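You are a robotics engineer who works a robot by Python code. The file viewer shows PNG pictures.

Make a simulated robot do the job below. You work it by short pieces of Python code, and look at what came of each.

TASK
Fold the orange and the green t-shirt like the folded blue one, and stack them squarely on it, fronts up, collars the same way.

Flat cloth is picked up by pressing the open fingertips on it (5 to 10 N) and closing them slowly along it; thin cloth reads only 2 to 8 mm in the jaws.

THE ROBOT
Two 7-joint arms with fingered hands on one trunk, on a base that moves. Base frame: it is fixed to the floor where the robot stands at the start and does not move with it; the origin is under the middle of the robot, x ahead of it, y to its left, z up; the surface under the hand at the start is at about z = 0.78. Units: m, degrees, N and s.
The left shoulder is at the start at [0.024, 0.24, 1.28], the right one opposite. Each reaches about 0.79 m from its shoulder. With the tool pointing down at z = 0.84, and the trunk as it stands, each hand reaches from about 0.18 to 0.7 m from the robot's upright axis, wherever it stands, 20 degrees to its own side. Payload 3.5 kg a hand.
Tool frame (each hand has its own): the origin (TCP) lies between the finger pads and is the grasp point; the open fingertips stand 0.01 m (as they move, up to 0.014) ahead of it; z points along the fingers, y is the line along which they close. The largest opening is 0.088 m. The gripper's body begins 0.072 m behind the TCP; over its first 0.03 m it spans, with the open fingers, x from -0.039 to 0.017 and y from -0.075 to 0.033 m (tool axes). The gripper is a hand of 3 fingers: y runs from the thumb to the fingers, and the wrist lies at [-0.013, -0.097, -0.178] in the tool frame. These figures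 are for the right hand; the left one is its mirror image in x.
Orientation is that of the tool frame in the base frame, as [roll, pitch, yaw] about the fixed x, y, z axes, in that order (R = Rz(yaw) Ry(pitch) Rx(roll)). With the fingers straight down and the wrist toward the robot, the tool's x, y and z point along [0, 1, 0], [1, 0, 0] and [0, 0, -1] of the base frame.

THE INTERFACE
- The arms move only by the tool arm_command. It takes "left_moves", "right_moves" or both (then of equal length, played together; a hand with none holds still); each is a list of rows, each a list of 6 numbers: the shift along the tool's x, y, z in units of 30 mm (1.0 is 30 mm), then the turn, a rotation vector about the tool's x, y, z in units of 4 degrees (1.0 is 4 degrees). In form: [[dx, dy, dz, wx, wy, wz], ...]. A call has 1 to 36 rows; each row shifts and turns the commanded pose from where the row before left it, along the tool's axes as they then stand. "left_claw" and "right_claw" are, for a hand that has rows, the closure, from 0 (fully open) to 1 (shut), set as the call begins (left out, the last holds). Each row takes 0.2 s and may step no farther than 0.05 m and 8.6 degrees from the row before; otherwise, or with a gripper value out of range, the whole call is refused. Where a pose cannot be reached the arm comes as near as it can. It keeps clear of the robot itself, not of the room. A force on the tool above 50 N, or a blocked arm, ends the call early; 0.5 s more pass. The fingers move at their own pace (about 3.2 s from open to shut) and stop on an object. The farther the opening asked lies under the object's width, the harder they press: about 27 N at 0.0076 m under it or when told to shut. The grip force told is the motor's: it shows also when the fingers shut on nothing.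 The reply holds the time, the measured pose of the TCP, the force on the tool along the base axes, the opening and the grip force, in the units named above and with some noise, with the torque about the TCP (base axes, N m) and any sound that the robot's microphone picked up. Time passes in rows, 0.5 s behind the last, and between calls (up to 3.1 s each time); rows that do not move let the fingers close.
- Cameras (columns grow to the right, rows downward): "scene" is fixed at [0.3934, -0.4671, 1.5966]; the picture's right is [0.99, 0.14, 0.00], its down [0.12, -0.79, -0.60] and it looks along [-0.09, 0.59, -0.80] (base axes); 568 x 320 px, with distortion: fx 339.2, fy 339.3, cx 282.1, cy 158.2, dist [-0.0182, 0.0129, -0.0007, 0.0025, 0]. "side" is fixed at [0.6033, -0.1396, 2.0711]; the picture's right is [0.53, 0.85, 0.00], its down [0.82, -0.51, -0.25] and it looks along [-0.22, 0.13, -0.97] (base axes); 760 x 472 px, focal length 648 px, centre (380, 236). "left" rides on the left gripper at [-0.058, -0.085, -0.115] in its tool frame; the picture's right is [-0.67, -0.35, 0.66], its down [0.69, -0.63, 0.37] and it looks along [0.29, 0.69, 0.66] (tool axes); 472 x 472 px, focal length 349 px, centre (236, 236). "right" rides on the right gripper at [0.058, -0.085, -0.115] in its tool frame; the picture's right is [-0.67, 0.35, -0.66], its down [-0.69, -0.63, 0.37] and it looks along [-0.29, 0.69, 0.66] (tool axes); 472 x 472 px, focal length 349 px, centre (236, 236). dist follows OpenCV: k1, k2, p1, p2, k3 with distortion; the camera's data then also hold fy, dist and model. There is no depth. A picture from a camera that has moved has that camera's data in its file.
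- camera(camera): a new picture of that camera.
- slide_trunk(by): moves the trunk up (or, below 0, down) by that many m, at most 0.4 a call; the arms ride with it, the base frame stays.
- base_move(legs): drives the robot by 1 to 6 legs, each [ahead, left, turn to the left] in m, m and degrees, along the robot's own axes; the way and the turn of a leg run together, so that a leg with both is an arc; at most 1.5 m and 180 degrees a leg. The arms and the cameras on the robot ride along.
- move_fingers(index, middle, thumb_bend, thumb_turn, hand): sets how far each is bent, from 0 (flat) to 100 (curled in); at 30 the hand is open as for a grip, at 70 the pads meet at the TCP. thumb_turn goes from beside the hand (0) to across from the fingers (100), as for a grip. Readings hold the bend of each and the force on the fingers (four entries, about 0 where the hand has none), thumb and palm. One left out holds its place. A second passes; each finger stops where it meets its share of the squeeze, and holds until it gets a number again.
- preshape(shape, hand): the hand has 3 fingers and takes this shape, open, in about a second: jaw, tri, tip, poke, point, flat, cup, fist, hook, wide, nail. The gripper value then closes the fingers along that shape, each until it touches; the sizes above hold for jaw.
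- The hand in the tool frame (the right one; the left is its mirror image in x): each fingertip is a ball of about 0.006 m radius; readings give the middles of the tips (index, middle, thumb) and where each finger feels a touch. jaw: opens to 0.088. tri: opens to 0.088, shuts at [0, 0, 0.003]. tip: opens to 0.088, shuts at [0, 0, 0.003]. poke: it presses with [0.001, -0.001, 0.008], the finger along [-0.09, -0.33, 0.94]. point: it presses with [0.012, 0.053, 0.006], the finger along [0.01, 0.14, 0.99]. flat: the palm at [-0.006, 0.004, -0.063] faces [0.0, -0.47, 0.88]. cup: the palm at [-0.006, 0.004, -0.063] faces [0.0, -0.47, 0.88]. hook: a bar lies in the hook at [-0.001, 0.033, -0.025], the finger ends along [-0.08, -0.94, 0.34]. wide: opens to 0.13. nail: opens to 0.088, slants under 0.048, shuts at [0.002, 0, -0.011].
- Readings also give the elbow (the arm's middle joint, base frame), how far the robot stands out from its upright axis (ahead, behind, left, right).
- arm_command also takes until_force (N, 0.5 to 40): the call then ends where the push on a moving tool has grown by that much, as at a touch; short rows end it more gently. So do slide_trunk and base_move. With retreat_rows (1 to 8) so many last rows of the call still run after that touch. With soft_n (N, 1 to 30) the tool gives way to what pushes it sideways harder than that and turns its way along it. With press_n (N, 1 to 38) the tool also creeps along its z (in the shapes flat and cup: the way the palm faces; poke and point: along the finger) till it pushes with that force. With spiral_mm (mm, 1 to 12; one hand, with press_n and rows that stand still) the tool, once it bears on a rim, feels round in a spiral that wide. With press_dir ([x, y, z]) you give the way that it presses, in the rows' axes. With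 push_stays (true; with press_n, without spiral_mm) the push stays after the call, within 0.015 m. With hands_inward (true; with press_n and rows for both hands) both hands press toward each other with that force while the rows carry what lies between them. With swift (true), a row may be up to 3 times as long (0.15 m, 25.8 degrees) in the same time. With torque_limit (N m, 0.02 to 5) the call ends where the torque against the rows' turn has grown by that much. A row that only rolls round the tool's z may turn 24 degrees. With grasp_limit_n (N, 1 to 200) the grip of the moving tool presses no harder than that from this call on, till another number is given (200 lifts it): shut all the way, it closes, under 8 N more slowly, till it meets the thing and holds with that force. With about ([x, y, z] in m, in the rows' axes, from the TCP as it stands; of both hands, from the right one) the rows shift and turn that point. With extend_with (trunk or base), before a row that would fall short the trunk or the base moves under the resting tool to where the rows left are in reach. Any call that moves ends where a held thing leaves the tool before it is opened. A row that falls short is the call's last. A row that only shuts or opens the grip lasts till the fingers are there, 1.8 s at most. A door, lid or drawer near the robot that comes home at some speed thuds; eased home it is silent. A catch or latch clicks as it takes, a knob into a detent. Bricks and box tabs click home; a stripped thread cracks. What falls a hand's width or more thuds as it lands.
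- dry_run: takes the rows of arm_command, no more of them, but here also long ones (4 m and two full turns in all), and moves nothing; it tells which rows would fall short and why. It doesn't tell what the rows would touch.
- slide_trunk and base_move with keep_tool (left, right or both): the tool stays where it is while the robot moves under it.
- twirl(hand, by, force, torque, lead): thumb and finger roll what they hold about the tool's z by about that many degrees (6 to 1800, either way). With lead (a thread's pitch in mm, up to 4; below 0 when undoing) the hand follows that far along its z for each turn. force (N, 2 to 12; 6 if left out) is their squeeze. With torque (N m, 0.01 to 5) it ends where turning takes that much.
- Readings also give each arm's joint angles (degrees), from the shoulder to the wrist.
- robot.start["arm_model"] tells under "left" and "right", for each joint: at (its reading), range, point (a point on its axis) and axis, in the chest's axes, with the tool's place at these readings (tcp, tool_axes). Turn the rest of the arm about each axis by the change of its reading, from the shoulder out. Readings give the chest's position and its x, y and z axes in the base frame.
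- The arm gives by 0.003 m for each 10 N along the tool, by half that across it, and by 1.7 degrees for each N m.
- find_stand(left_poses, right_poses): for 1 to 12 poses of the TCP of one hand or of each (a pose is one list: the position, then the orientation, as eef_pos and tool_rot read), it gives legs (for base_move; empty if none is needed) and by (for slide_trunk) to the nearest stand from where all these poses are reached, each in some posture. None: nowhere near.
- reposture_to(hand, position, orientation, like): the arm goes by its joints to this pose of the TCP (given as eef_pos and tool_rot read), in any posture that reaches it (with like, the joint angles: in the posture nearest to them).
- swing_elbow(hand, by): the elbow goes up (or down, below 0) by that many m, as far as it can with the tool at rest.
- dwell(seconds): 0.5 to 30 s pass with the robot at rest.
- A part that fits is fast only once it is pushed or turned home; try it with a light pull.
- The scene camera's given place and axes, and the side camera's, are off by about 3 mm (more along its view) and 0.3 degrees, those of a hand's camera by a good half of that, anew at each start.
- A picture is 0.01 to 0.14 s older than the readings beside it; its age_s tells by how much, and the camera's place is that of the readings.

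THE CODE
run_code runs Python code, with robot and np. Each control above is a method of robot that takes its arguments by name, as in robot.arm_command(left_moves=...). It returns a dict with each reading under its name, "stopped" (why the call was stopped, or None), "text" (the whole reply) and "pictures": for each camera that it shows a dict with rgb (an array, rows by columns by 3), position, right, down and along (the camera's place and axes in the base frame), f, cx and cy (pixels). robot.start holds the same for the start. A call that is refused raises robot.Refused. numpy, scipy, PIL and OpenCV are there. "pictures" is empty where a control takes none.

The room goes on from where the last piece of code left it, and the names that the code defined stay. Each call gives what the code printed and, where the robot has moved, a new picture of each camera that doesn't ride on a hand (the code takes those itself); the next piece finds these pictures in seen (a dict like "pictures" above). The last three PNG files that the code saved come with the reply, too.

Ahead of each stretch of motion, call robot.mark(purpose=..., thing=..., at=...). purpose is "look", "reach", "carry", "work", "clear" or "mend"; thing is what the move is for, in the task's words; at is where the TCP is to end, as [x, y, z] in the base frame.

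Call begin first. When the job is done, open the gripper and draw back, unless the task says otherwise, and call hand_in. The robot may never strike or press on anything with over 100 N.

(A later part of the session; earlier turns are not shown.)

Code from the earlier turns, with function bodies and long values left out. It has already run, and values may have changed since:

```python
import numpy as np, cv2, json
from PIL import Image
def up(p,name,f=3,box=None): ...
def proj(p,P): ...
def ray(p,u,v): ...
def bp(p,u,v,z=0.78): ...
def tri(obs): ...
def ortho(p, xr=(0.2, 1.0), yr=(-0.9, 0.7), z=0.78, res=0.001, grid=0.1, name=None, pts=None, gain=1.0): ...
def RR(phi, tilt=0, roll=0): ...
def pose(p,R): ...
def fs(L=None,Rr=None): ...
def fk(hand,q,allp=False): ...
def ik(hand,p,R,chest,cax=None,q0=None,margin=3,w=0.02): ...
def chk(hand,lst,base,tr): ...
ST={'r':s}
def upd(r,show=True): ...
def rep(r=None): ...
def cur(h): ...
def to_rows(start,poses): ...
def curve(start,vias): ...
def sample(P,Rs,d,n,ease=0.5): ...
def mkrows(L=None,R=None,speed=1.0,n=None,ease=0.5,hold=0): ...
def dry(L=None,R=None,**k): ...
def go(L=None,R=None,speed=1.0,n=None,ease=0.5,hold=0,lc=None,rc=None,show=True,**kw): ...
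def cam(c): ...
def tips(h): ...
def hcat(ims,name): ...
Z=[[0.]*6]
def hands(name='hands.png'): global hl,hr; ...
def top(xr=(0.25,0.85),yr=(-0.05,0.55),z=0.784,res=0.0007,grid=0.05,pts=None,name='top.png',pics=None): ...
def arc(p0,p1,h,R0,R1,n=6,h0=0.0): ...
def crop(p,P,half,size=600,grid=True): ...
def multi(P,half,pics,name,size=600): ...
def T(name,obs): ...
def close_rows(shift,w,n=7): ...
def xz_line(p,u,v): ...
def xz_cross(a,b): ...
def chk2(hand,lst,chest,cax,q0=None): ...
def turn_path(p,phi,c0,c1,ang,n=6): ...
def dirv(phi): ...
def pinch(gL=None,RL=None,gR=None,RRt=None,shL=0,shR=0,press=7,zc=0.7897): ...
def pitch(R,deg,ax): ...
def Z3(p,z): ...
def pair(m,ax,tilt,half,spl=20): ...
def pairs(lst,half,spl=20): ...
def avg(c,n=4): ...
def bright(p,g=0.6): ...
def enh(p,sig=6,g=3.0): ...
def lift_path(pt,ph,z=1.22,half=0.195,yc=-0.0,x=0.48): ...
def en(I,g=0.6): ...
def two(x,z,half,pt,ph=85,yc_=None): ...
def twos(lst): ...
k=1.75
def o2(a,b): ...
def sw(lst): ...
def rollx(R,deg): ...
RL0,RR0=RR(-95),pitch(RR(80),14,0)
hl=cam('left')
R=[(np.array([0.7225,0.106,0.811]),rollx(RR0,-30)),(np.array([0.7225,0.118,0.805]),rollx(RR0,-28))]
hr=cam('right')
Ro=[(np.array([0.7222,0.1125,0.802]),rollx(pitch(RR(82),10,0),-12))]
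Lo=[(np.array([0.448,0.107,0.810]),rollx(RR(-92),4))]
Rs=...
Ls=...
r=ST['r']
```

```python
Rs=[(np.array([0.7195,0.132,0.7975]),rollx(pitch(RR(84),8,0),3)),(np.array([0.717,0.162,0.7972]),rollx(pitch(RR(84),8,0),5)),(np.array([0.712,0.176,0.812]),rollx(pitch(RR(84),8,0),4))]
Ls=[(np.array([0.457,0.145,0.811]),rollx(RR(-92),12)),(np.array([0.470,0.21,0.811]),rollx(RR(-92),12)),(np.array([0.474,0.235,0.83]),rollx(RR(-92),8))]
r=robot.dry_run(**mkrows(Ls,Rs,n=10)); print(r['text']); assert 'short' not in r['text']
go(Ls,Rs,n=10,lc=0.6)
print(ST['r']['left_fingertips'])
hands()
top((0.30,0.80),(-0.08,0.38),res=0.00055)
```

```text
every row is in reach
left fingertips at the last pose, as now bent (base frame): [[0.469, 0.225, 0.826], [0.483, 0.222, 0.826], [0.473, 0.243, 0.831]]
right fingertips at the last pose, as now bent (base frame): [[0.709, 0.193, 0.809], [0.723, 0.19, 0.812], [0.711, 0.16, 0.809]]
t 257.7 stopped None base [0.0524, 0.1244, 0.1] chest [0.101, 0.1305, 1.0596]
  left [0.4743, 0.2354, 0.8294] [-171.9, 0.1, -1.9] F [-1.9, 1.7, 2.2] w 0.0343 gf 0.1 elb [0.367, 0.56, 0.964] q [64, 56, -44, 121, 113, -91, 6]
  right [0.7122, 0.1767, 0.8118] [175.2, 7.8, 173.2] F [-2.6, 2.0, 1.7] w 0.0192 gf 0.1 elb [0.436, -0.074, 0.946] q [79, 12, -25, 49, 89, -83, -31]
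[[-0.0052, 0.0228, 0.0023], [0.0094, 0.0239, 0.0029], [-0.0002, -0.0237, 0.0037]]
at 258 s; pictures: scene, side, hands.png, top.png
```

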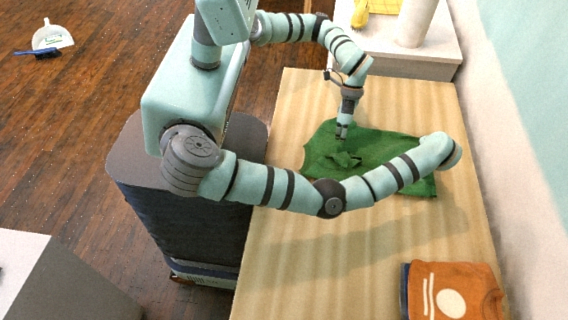

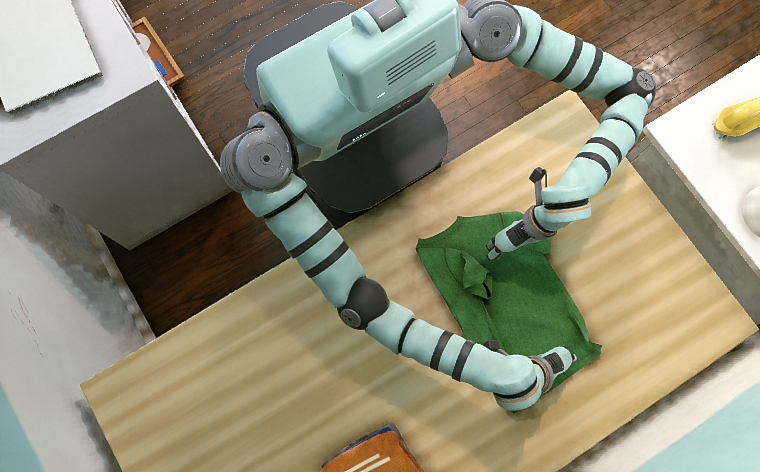

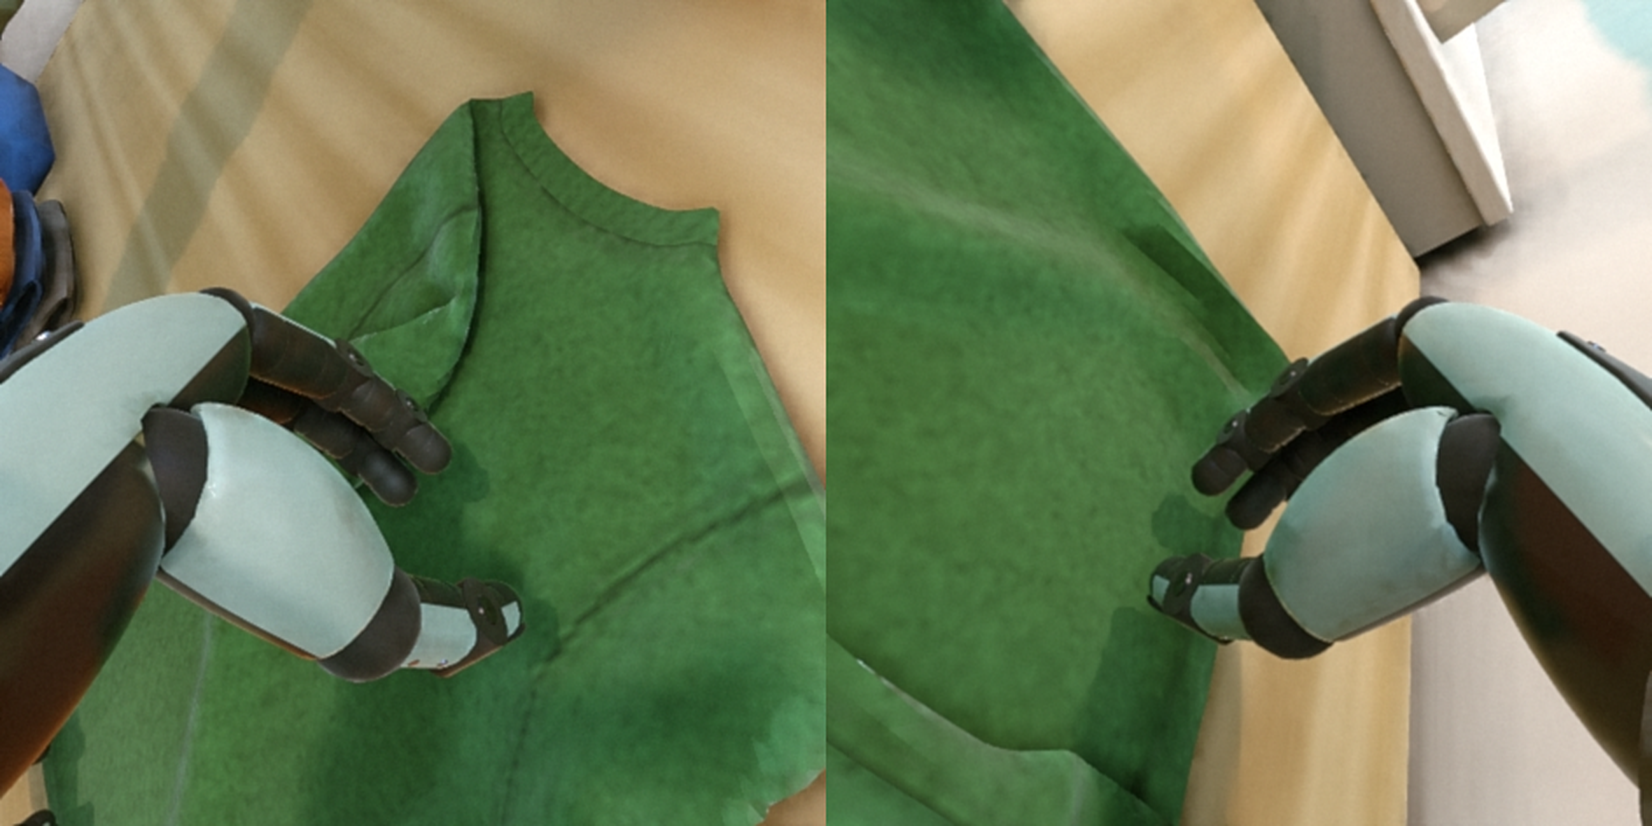

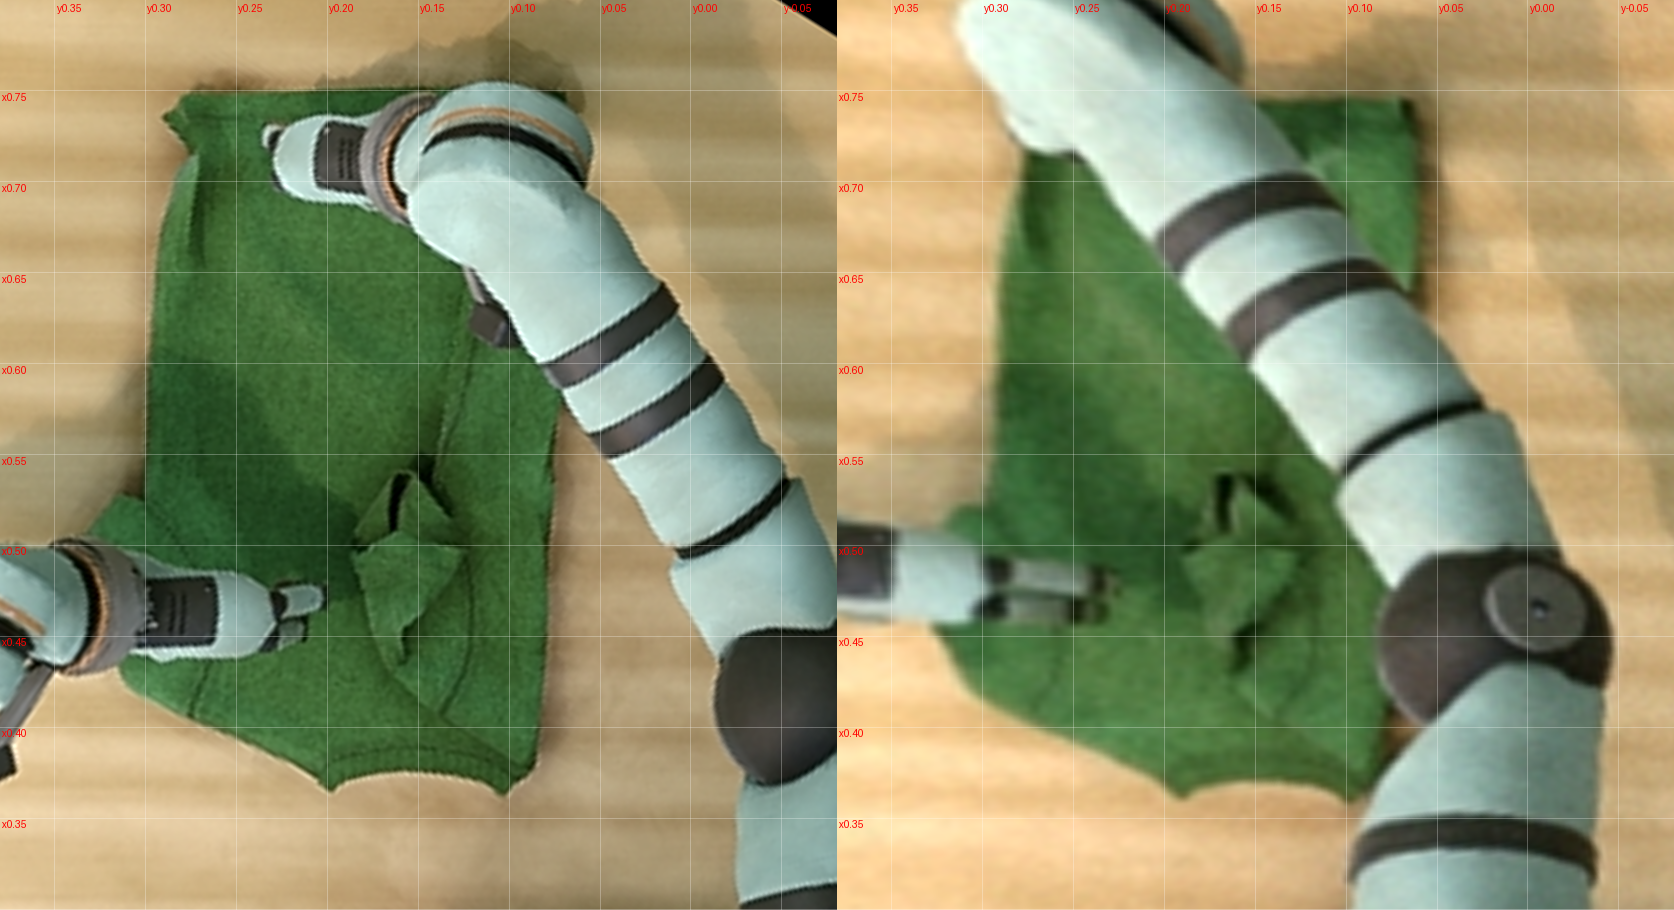

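```python
R=[(np.array([0.66,0.155,0.852]),pitch(RR(86),5,0)),(np.array([0.54,0.17,0.868]),RR(90)),(np.array([0.465,0.25,0.86]),RR(92,tilt=-3)),(np.array([0.452,0.295,0.84]),RR(94,tilt=-6))]
L=[(np.array([0.52,0.305,0.858]),rollx(RR(-90),3)),(np.array([0.62,0.33,0.862]),RR(-86)),(np.array([0.685,0.305,0.848]),RR(-82,tilt=5)),(np.array([0.70,0.285,0.83]),RR(-80,tilt=8))]
r=robot.dry_run(**mkrows(L,R)); print(r['text']); assert 'short' not in r['text']
robot.mark(purpose='reach',thing='green t-shirt (left sleeve and hem corner)',at=[0.452,0.295,0.84])
go(L,R,lc=0.68,rc=0.64)
hands()
sd=avg('side',3)
hcat([en(ortho(hl,(0.62,0.78),(0.20,0.36),0.787,0.0002,0.02,pts=tips('left')),0.8),en(ortho(hr,(0.38,0.54),(0.22,0.38),0.79,0.0002,0.02,pts=tips('right')),0.8)],'top.png')
```

```text
every row is in reach
left fingertips at the last pose, as now bent (base frame): [[0.699, 0.261, 0.83], [0.713, 0.263, 0.83], [0.696, 0.308, 0.823]]
right fingertips at the last pose, as now bent (base frame): [[0.445, 0.309, 0.836], [0.459, 0.309, 0.837], [0.453, 0.276, 0.841]]
t 261.1 stopped None base [0.0524, 0.1244, 0.1] chest [0.1008, 0.1309, 1.0599]
  left [0.6999, 0.2851, 0.8292] [171.8, 0.3, 10.2] F [-0.8, 1.5, 0.6] w 0.0291 gf 0.0 elb [0.414, 0.491, 0.964] q [72, 42, -35, 60, 124, -89, -34]
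  right [0.4524, 0.294, 0.8417] [-174.2, -0.2, -175.7] F [-1.9, 4.8, 0.9] w 0.0312 gf 0.1 elb [0.431, -0.054, 0.941] q [80, 10, -53, 93, 96, -96, 23]
at 261 s; pictures: scene, side, hands.png, top.png
```

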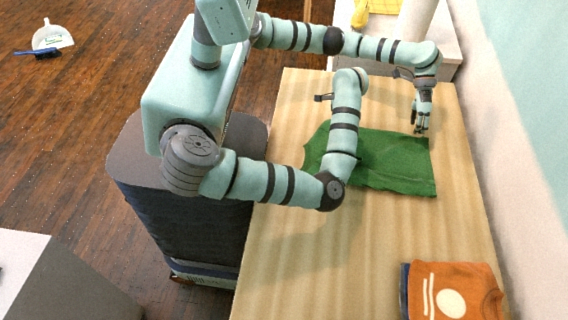

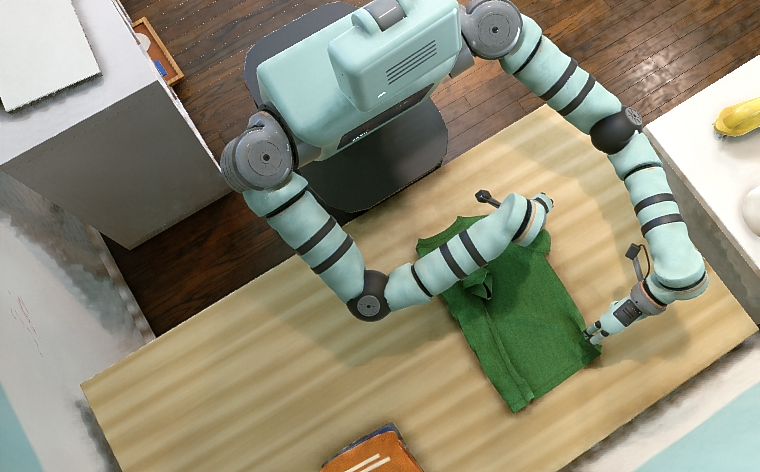

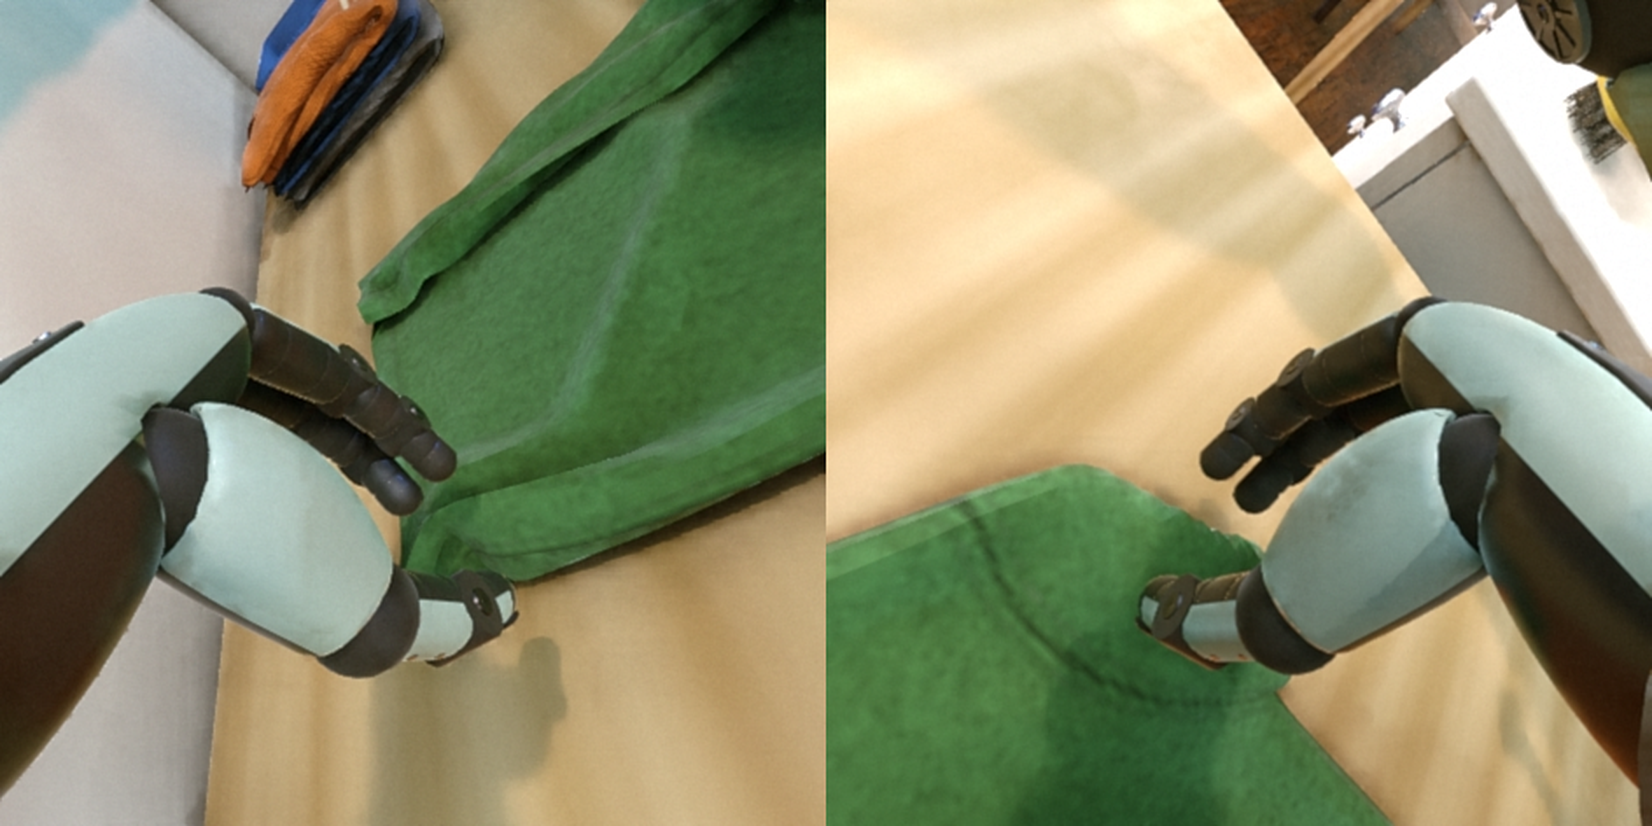

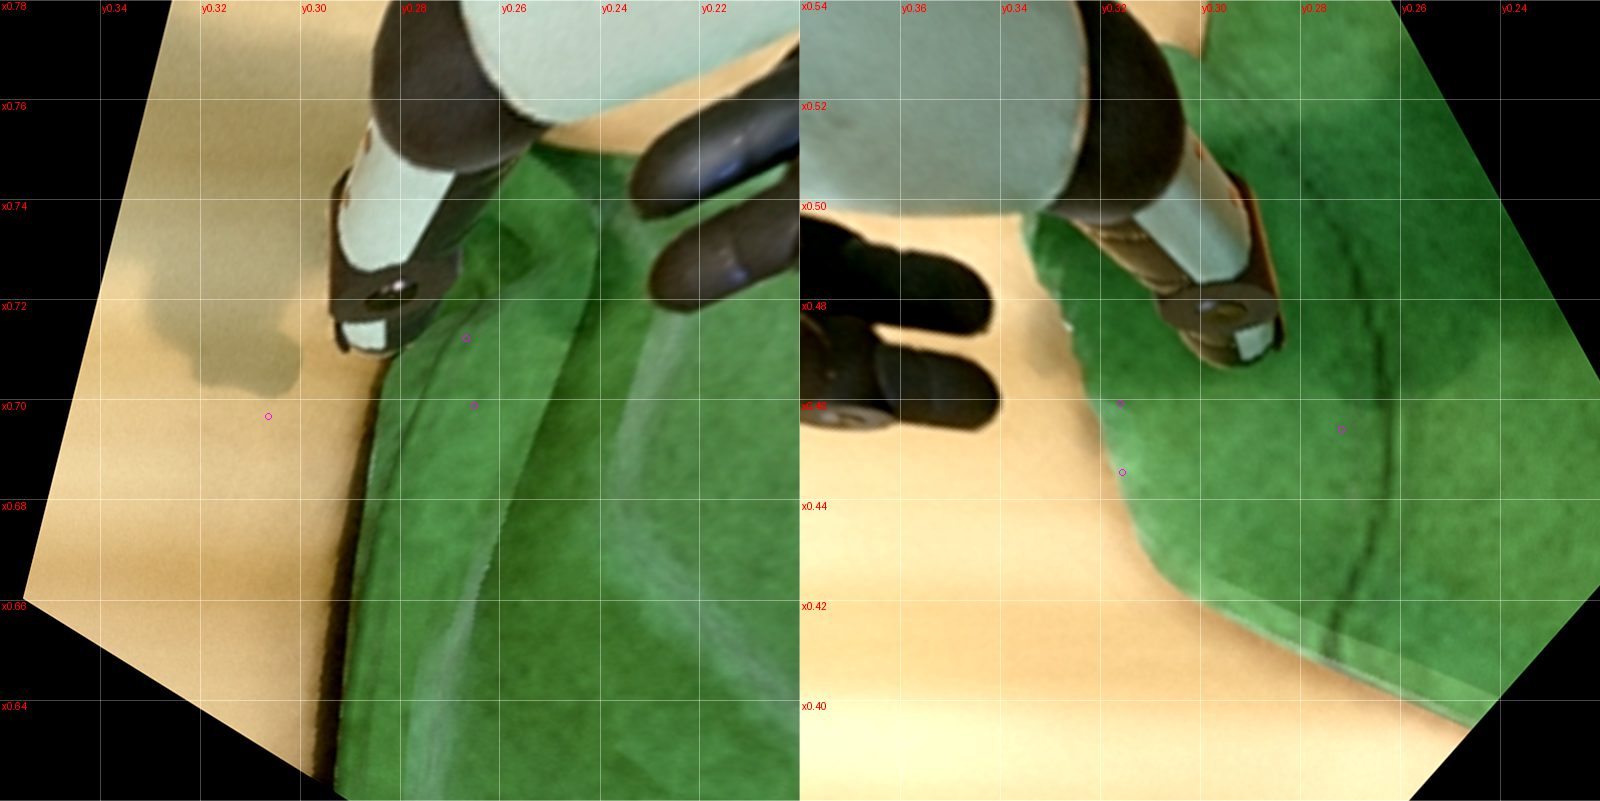

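```python
RGl=RR(-80,tilt=8); RGr=RR(100,tilt=-12)
gl=np.array([0.697,0.277,0.7942]); gr=np.array([0.456,0.3105,0.7945])
L=[(np.array([0.698,0.279,0.815]),RGl),(Z3(gl,0.803),RGl),(gl,RGl)]
R=[(np.array([0.455,0.307,0.825]),RR(98,tilt=-10)),(Z3(gr,0.806),RGr),(gr,RGr)]
r=robot.dry_run(**mkrows(L,R)); print(r['text']); assert 'short' not in r['text']
robot.mark(purpose='reach',thing='green t-shirt (left sleeve and hem corner)',at=gr.tolist())
go(L,R,speed=0.7,lc=0.73)
print(tips('left'),tips('right'))
hl0,hr0=cam('left'),cam('right')
dl=RGl.inv().apply(0.011*dirv(-80))/5/0.03; dr=RGr.inv().apply(-0.014*dirv(100))/6/0.03
upd(robot.arm_command(left_moves=[[*dl,0,0,0]]*5+Z*3,right_moves=[[*dr,0,0,0]]*6+Z*2,left_claw=1,right_claw=1))
print(ST['r']['left_fingertips'],ST['r']['right_fingertips'])
hl,hr=cam('left'),cam('right')
hcat([en(crop(hl0,gl,0.045,420),0.7),en(crop(hl,gl,0.045,420),0.7),en(crop(hr0,gr,0.045,420),0.7),en(crop(hr,gr,0.045,420),0.7)],'m.png')
```

```text
every row is in reach
left fingertips at the last pose, as now bent (base frame): [[0.695, 0.256, 0.793], [0.709, 0.259, 0.794], [0.693, 0.297, 0.79]]
right fingertips at the last pose, as now bent (base frame): [[0.447, 0.329, 0.786], [0.46, 0.332, 0.787], [0.459, 0.288, 0.797]]
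t 262.2 stopped None base [0.0524, 0.1244, 0.1] chest [0.1008, 0.131, 1.0599]
  left [0.6965, 0.2773, 0.7938] [172.0, 0.1, 9.8] F [-1.1, 1.9, 1.5] w 0.0229 gf 0.1 elb [0.41, 0.483, 0.947] q [70, 39, -35, 59, 121, -86, -37]
  right [0.4552, 0.3103, 0.7946] [-168.0, 0.0, -170.3] F [-2.5, 2.7, 2.2] w 0.0312 gf 0.2 elb [0.421, -0.023, 0.936] q [81, 4, -57, 81, 95, -96, 14]
[[0.69546278 0.25921132 0.79325796]
 [0.70849528 0.26189427 0.79267003]
 [0.6930152  0.29449026 0.7892162 ]] [[0.44738395 0.32931787 0.78798412]
 [0.46022684 0.33193357 0.78656698]
 [0.45906135 0.28830366 0.79679106]]
t 264.4 stopped None base [0.0524, 0.1244, 0.1] chest [0.1008, 0.131, 1.0599]
  left [0.699, 0.2669, 0.7945] [172.0, 0.0, 9.8] F [-0.4, 0.7, -0.8] w 0.0 gf 27.6 elb [0.414, 0.476, 0.947] q [71, 38, -36, 58, 120, -86, -37]
  right [0.4581, 0.2961, 0.7939] [-168.0, 0.0, -170.3] F [-4.4, 5.0, 0.9] w 0.0 gf 27.1 elb [0.423, -0.036, 0.933] q [80, 6, -57, 84, 96, -96, 14]
[[-0.0058, 0.0016, 0.0028], [0.0092, -0.0018, 0.0027], [-0.0011, -0.0075, 0.0033]] [[0.005, 0.0024, 0.0025], [-0.0104, 0.0001, 0.0035], [-0.0001, -0.0088, 0.0035]]
at 264 s; pictures: scene, side, m.png
```

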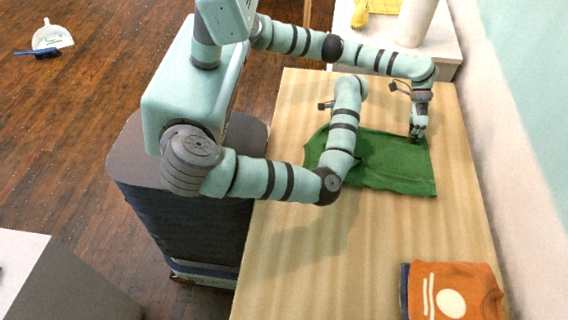

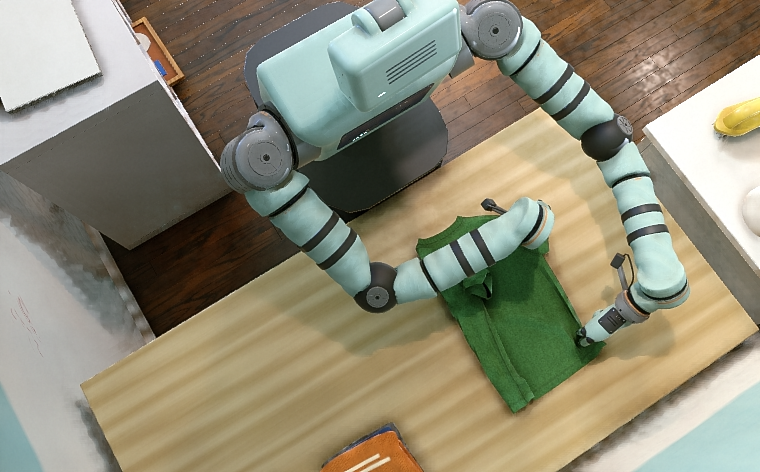

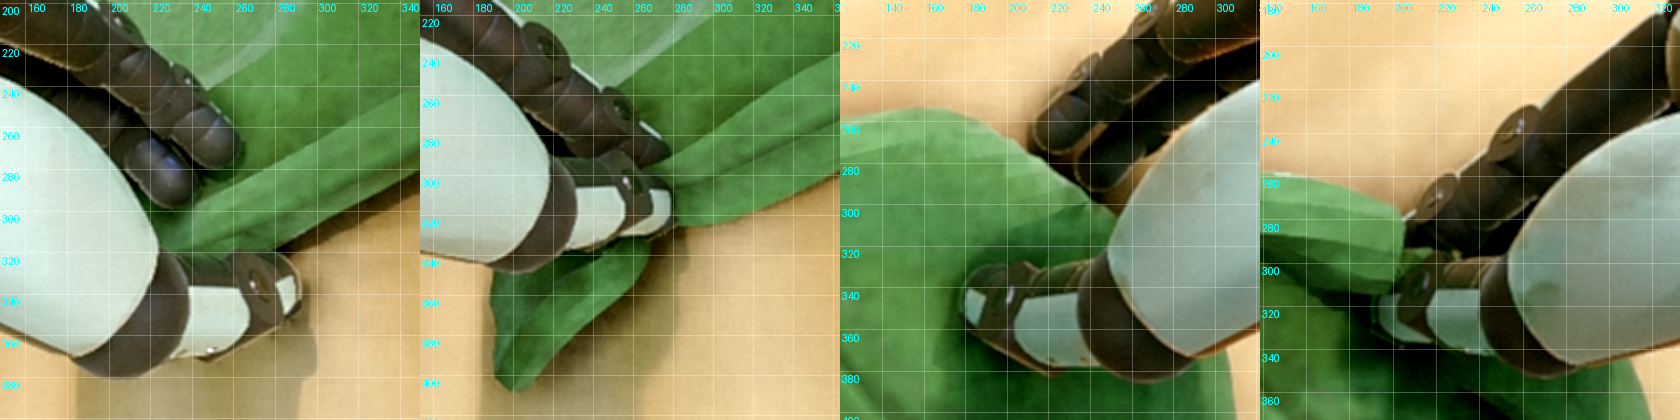

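```python
pL,pR=cur('left')[0],cur('right')[0]
RLe=rollx(pitch(RR(-82),6,0),26); RRe=rollx(RR(94),12)
L=arc(pL,[0.699,0.190,0.807],0.028,RGl,RLe)
R=arc(pR,[0.456,0.199,0.815],0.038,RGr,RRe)
r=robot.dry_run(**mkrows(L,R,n=10)); print(r['text']); assert 'short' not in r['text']
robot.mark(purpose='work',thing='green t-shirt (left side fold)',at=[0.456,0.199,0.815])
go(L,R,n=10)
print(ST['r']['left_fingertips'],ST['r']['right_fingertips'])
hands()
top((0.30,0.80),(-0.02,0.38),res=0.0005)
```

```text
every row is in reach
left fingertips at the last pose, as now bent (base frame): [[0.693, 0.189, 0.803], [0.708, 0.193, 0.806], [0.697, 0.197, 0.807]]
right fingertips at the last pose, as now bent (base frame): [[0.451, 0.201, 0.813], [0.466, 0.2, 0.811], [0.456, 0.191, 0.809]]
t 267.6 stopped None base [0.0524, 0.1244, 0.1] chest [0.1009, 0.1297, 1.0597]
  left [0.6984, 0.1894, 0.8064] [-154.6, -9.0, 4.8] F [-0.9, 2.4, -0.3] w 0.0 gf 27.0 elb [0.453, 0.383, 1.002] q [89, 26, -56, 56, 100, -95, -12]
  right [0.4559, 0.199, 0.815] [168.4, 1.0, -175.6] F [-3.0, 2.7, 1.7] w 0.0 gf 26.8 elb [0.374, -0.176, 0.859] q [56, 26, -42, 113, 93, -84, 4]
[[-0.007, 0.0017, 0.0038], [0.0075, -0.0094, -0.0024], [0.0025, 0.0041, -0.0001]] [[0.0056, 0.0015, 0.0028], [-0.0104, 0.0001, 0.0035], [-0.0001, -0.0088, 0.0035]]
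at 270 s; pictures: scene, side, hands.png, top.png
```

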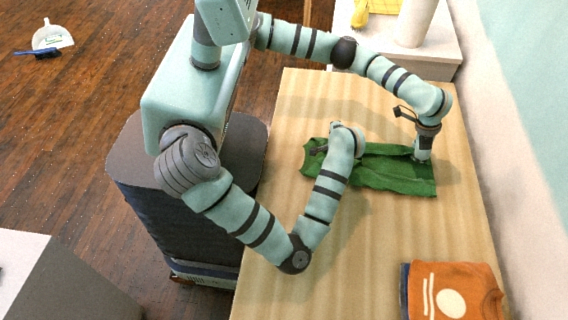

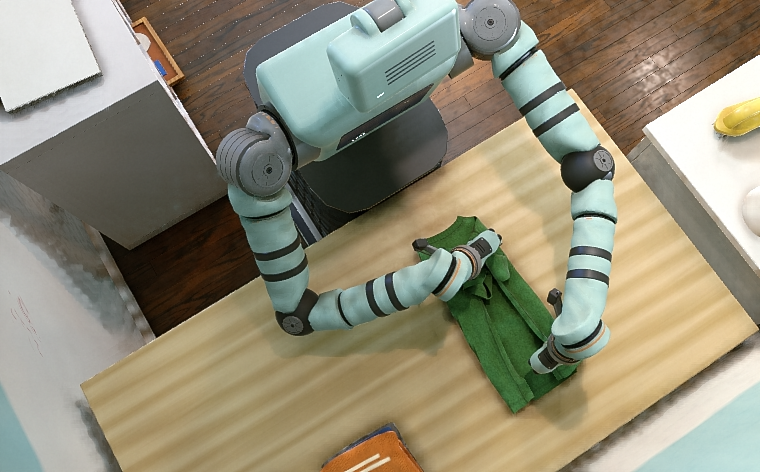

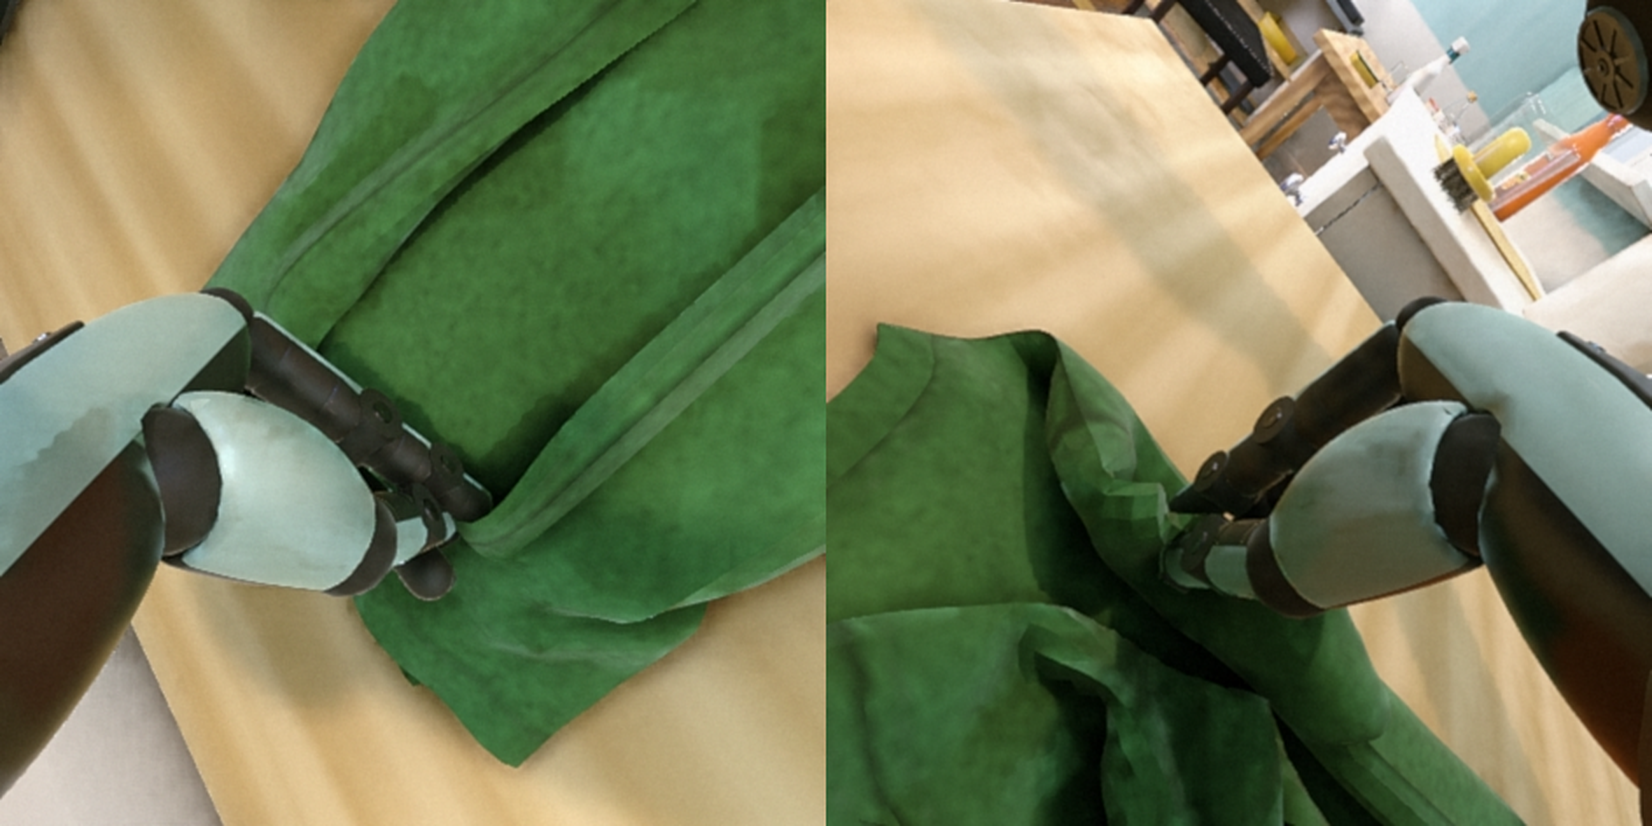

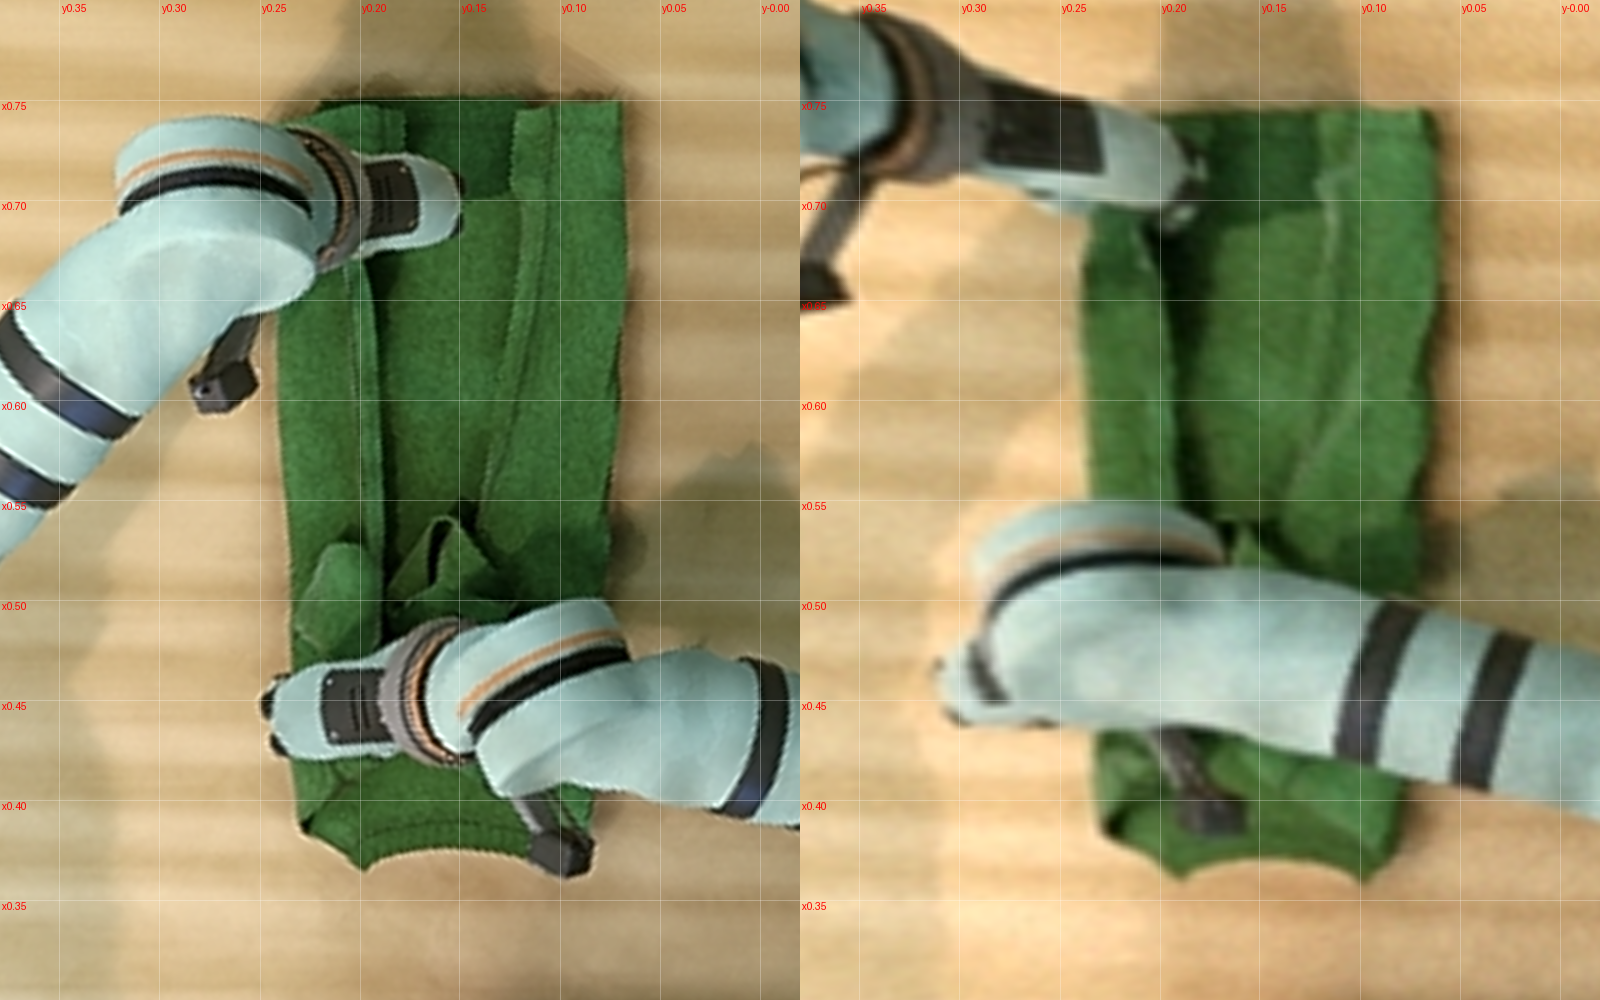

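```python
for z in (0.785,0.795): print(z,[bp(hl,u/k,v/k,z).round(3).tolist() for u,v in ((515,768),(700,630),(825,555),(410,678),(360,610))])
en(ortho(hl,(0.58,0.78),(0.05,0.29),0.787,0.00025,0.02),0.8).save('top.png')
```

```text
0.785 [[0.735, 0.25, 0.785], [0.669, 0.242, 0.785], [0.637, 0.241, 0.785], [0.751, 0.216, 0.785], [0.754, 0.19, 0.785]]
0.795 [[0.727, 0.247, 0.795], [0.665, 0.24, 0.795], [0.636, 0.239, 0.795], [0.742, 0.215, 0.795], [0.745, 0.192, 0.795]]
at 270 s; pictures: top.png
```

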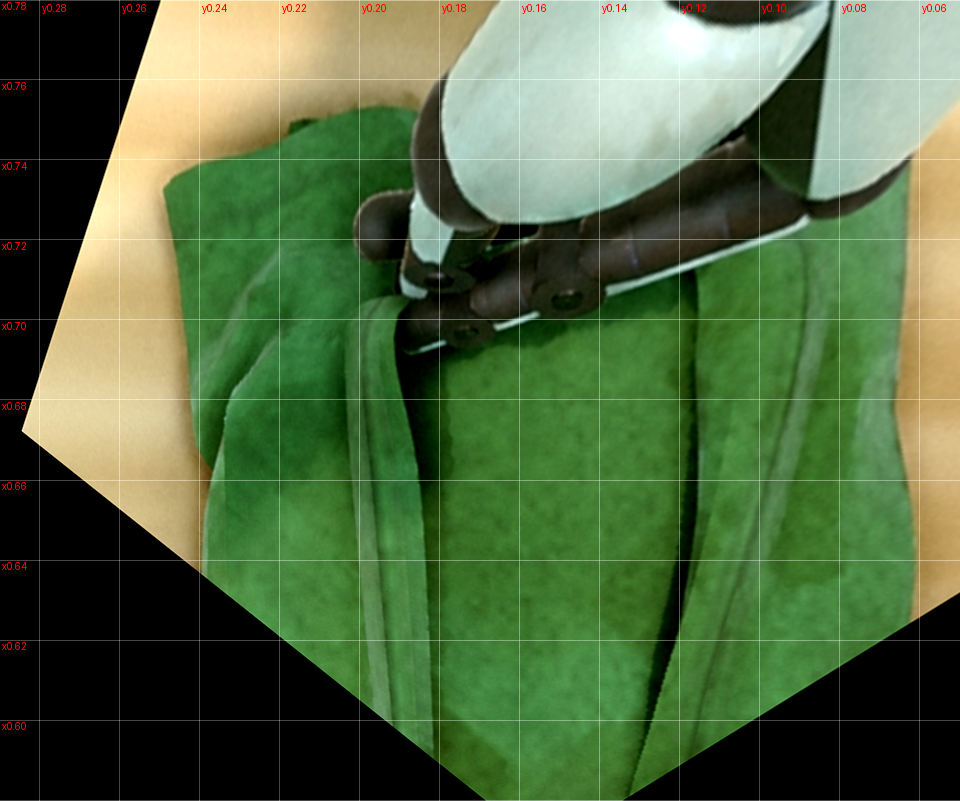

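```python
robot.mark(purpose='work',thing='green t-shirt (left side fold)',at=[0.701,0.156,0.804])
L=[(np.array([0.70,0.173,0.812]),RLe),(np.array([0.701,0.155,0.805]),rollx(pitch(RR(-82),8,0),22))]
r=robot.dry_run(**mkrows(L,None)); print(r['text']); assert 'short' not in r['text']
go(L,None,n=4,show=False)
hl0=cam('left'); s0=cam('scene')
Lo=[(np.array([0.701,0.163,0.802]),rollx(pitch(RR(-83),6,0),6))]
Ro=[(np.array([0.457,0.212,0.815]),rollx(RR(94),-6))]
robot.mark(purpose='work',thing='green t-shirt (smooth left flap)',at=[0.47,0.09,0.83])
go(Lo,Ro,n=6,ease=1.0,lc=0.72,rc=0.6)
print(ST['r']['left_fingertips'],ST['r']['right_fingertips'])
hands()
hcat([en(ortho(hl0,(0.58,0.78),(0.05,0.29),0.787,0.0003,0.02),0.8),en(ortho(hl,(0.58,0.78),(0.05,0.29),0.787,0.0003,0.02),0.8)],'top.png')
```

```text
every row is in reach
left fingertips at the last pose, as now bent (base frame): [[0.695, 0.154, 0.8], [0.708, 0.163, 0.812], [0.704, 0.151, 0.804]]
t 273.5 stopped None base [0.0524, 0.1244, 0.1] chest [0.1006, 0.1299, 1.0606]
  left [0.7008, 0.1631, 0.8019] [-174.7, -6.9, 6.5] F [-1.2, 4.1, 0.7] w 0.0268 gf 0.0 elb [0.442, 0.405, 0.971] q [81, 27, -47, 58, 103, -82, -24]
  right [0.4567, 0.212, 0.815] [-174.1, -0.6, -176.0] F [-4.1, 1.4, 1.7] w 0.0361 gf 0.1 elb [0.42, -0.132, 0.913] q [71, 22, -52, 106, 97, -97, 20]
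[[-0.0052, 0.0181, 0.0029], [0.0105, 0.0182, 0.0032], [-0.0014, -0.02, 0.0015]] [[0.0046, 0.0242, 0.003], [-0.0103, 0.0235, 0.0035], [0.0003, -0.0236, 0.0028]]
at 273 s; pictures: scene, side, hands.png, top.png
```

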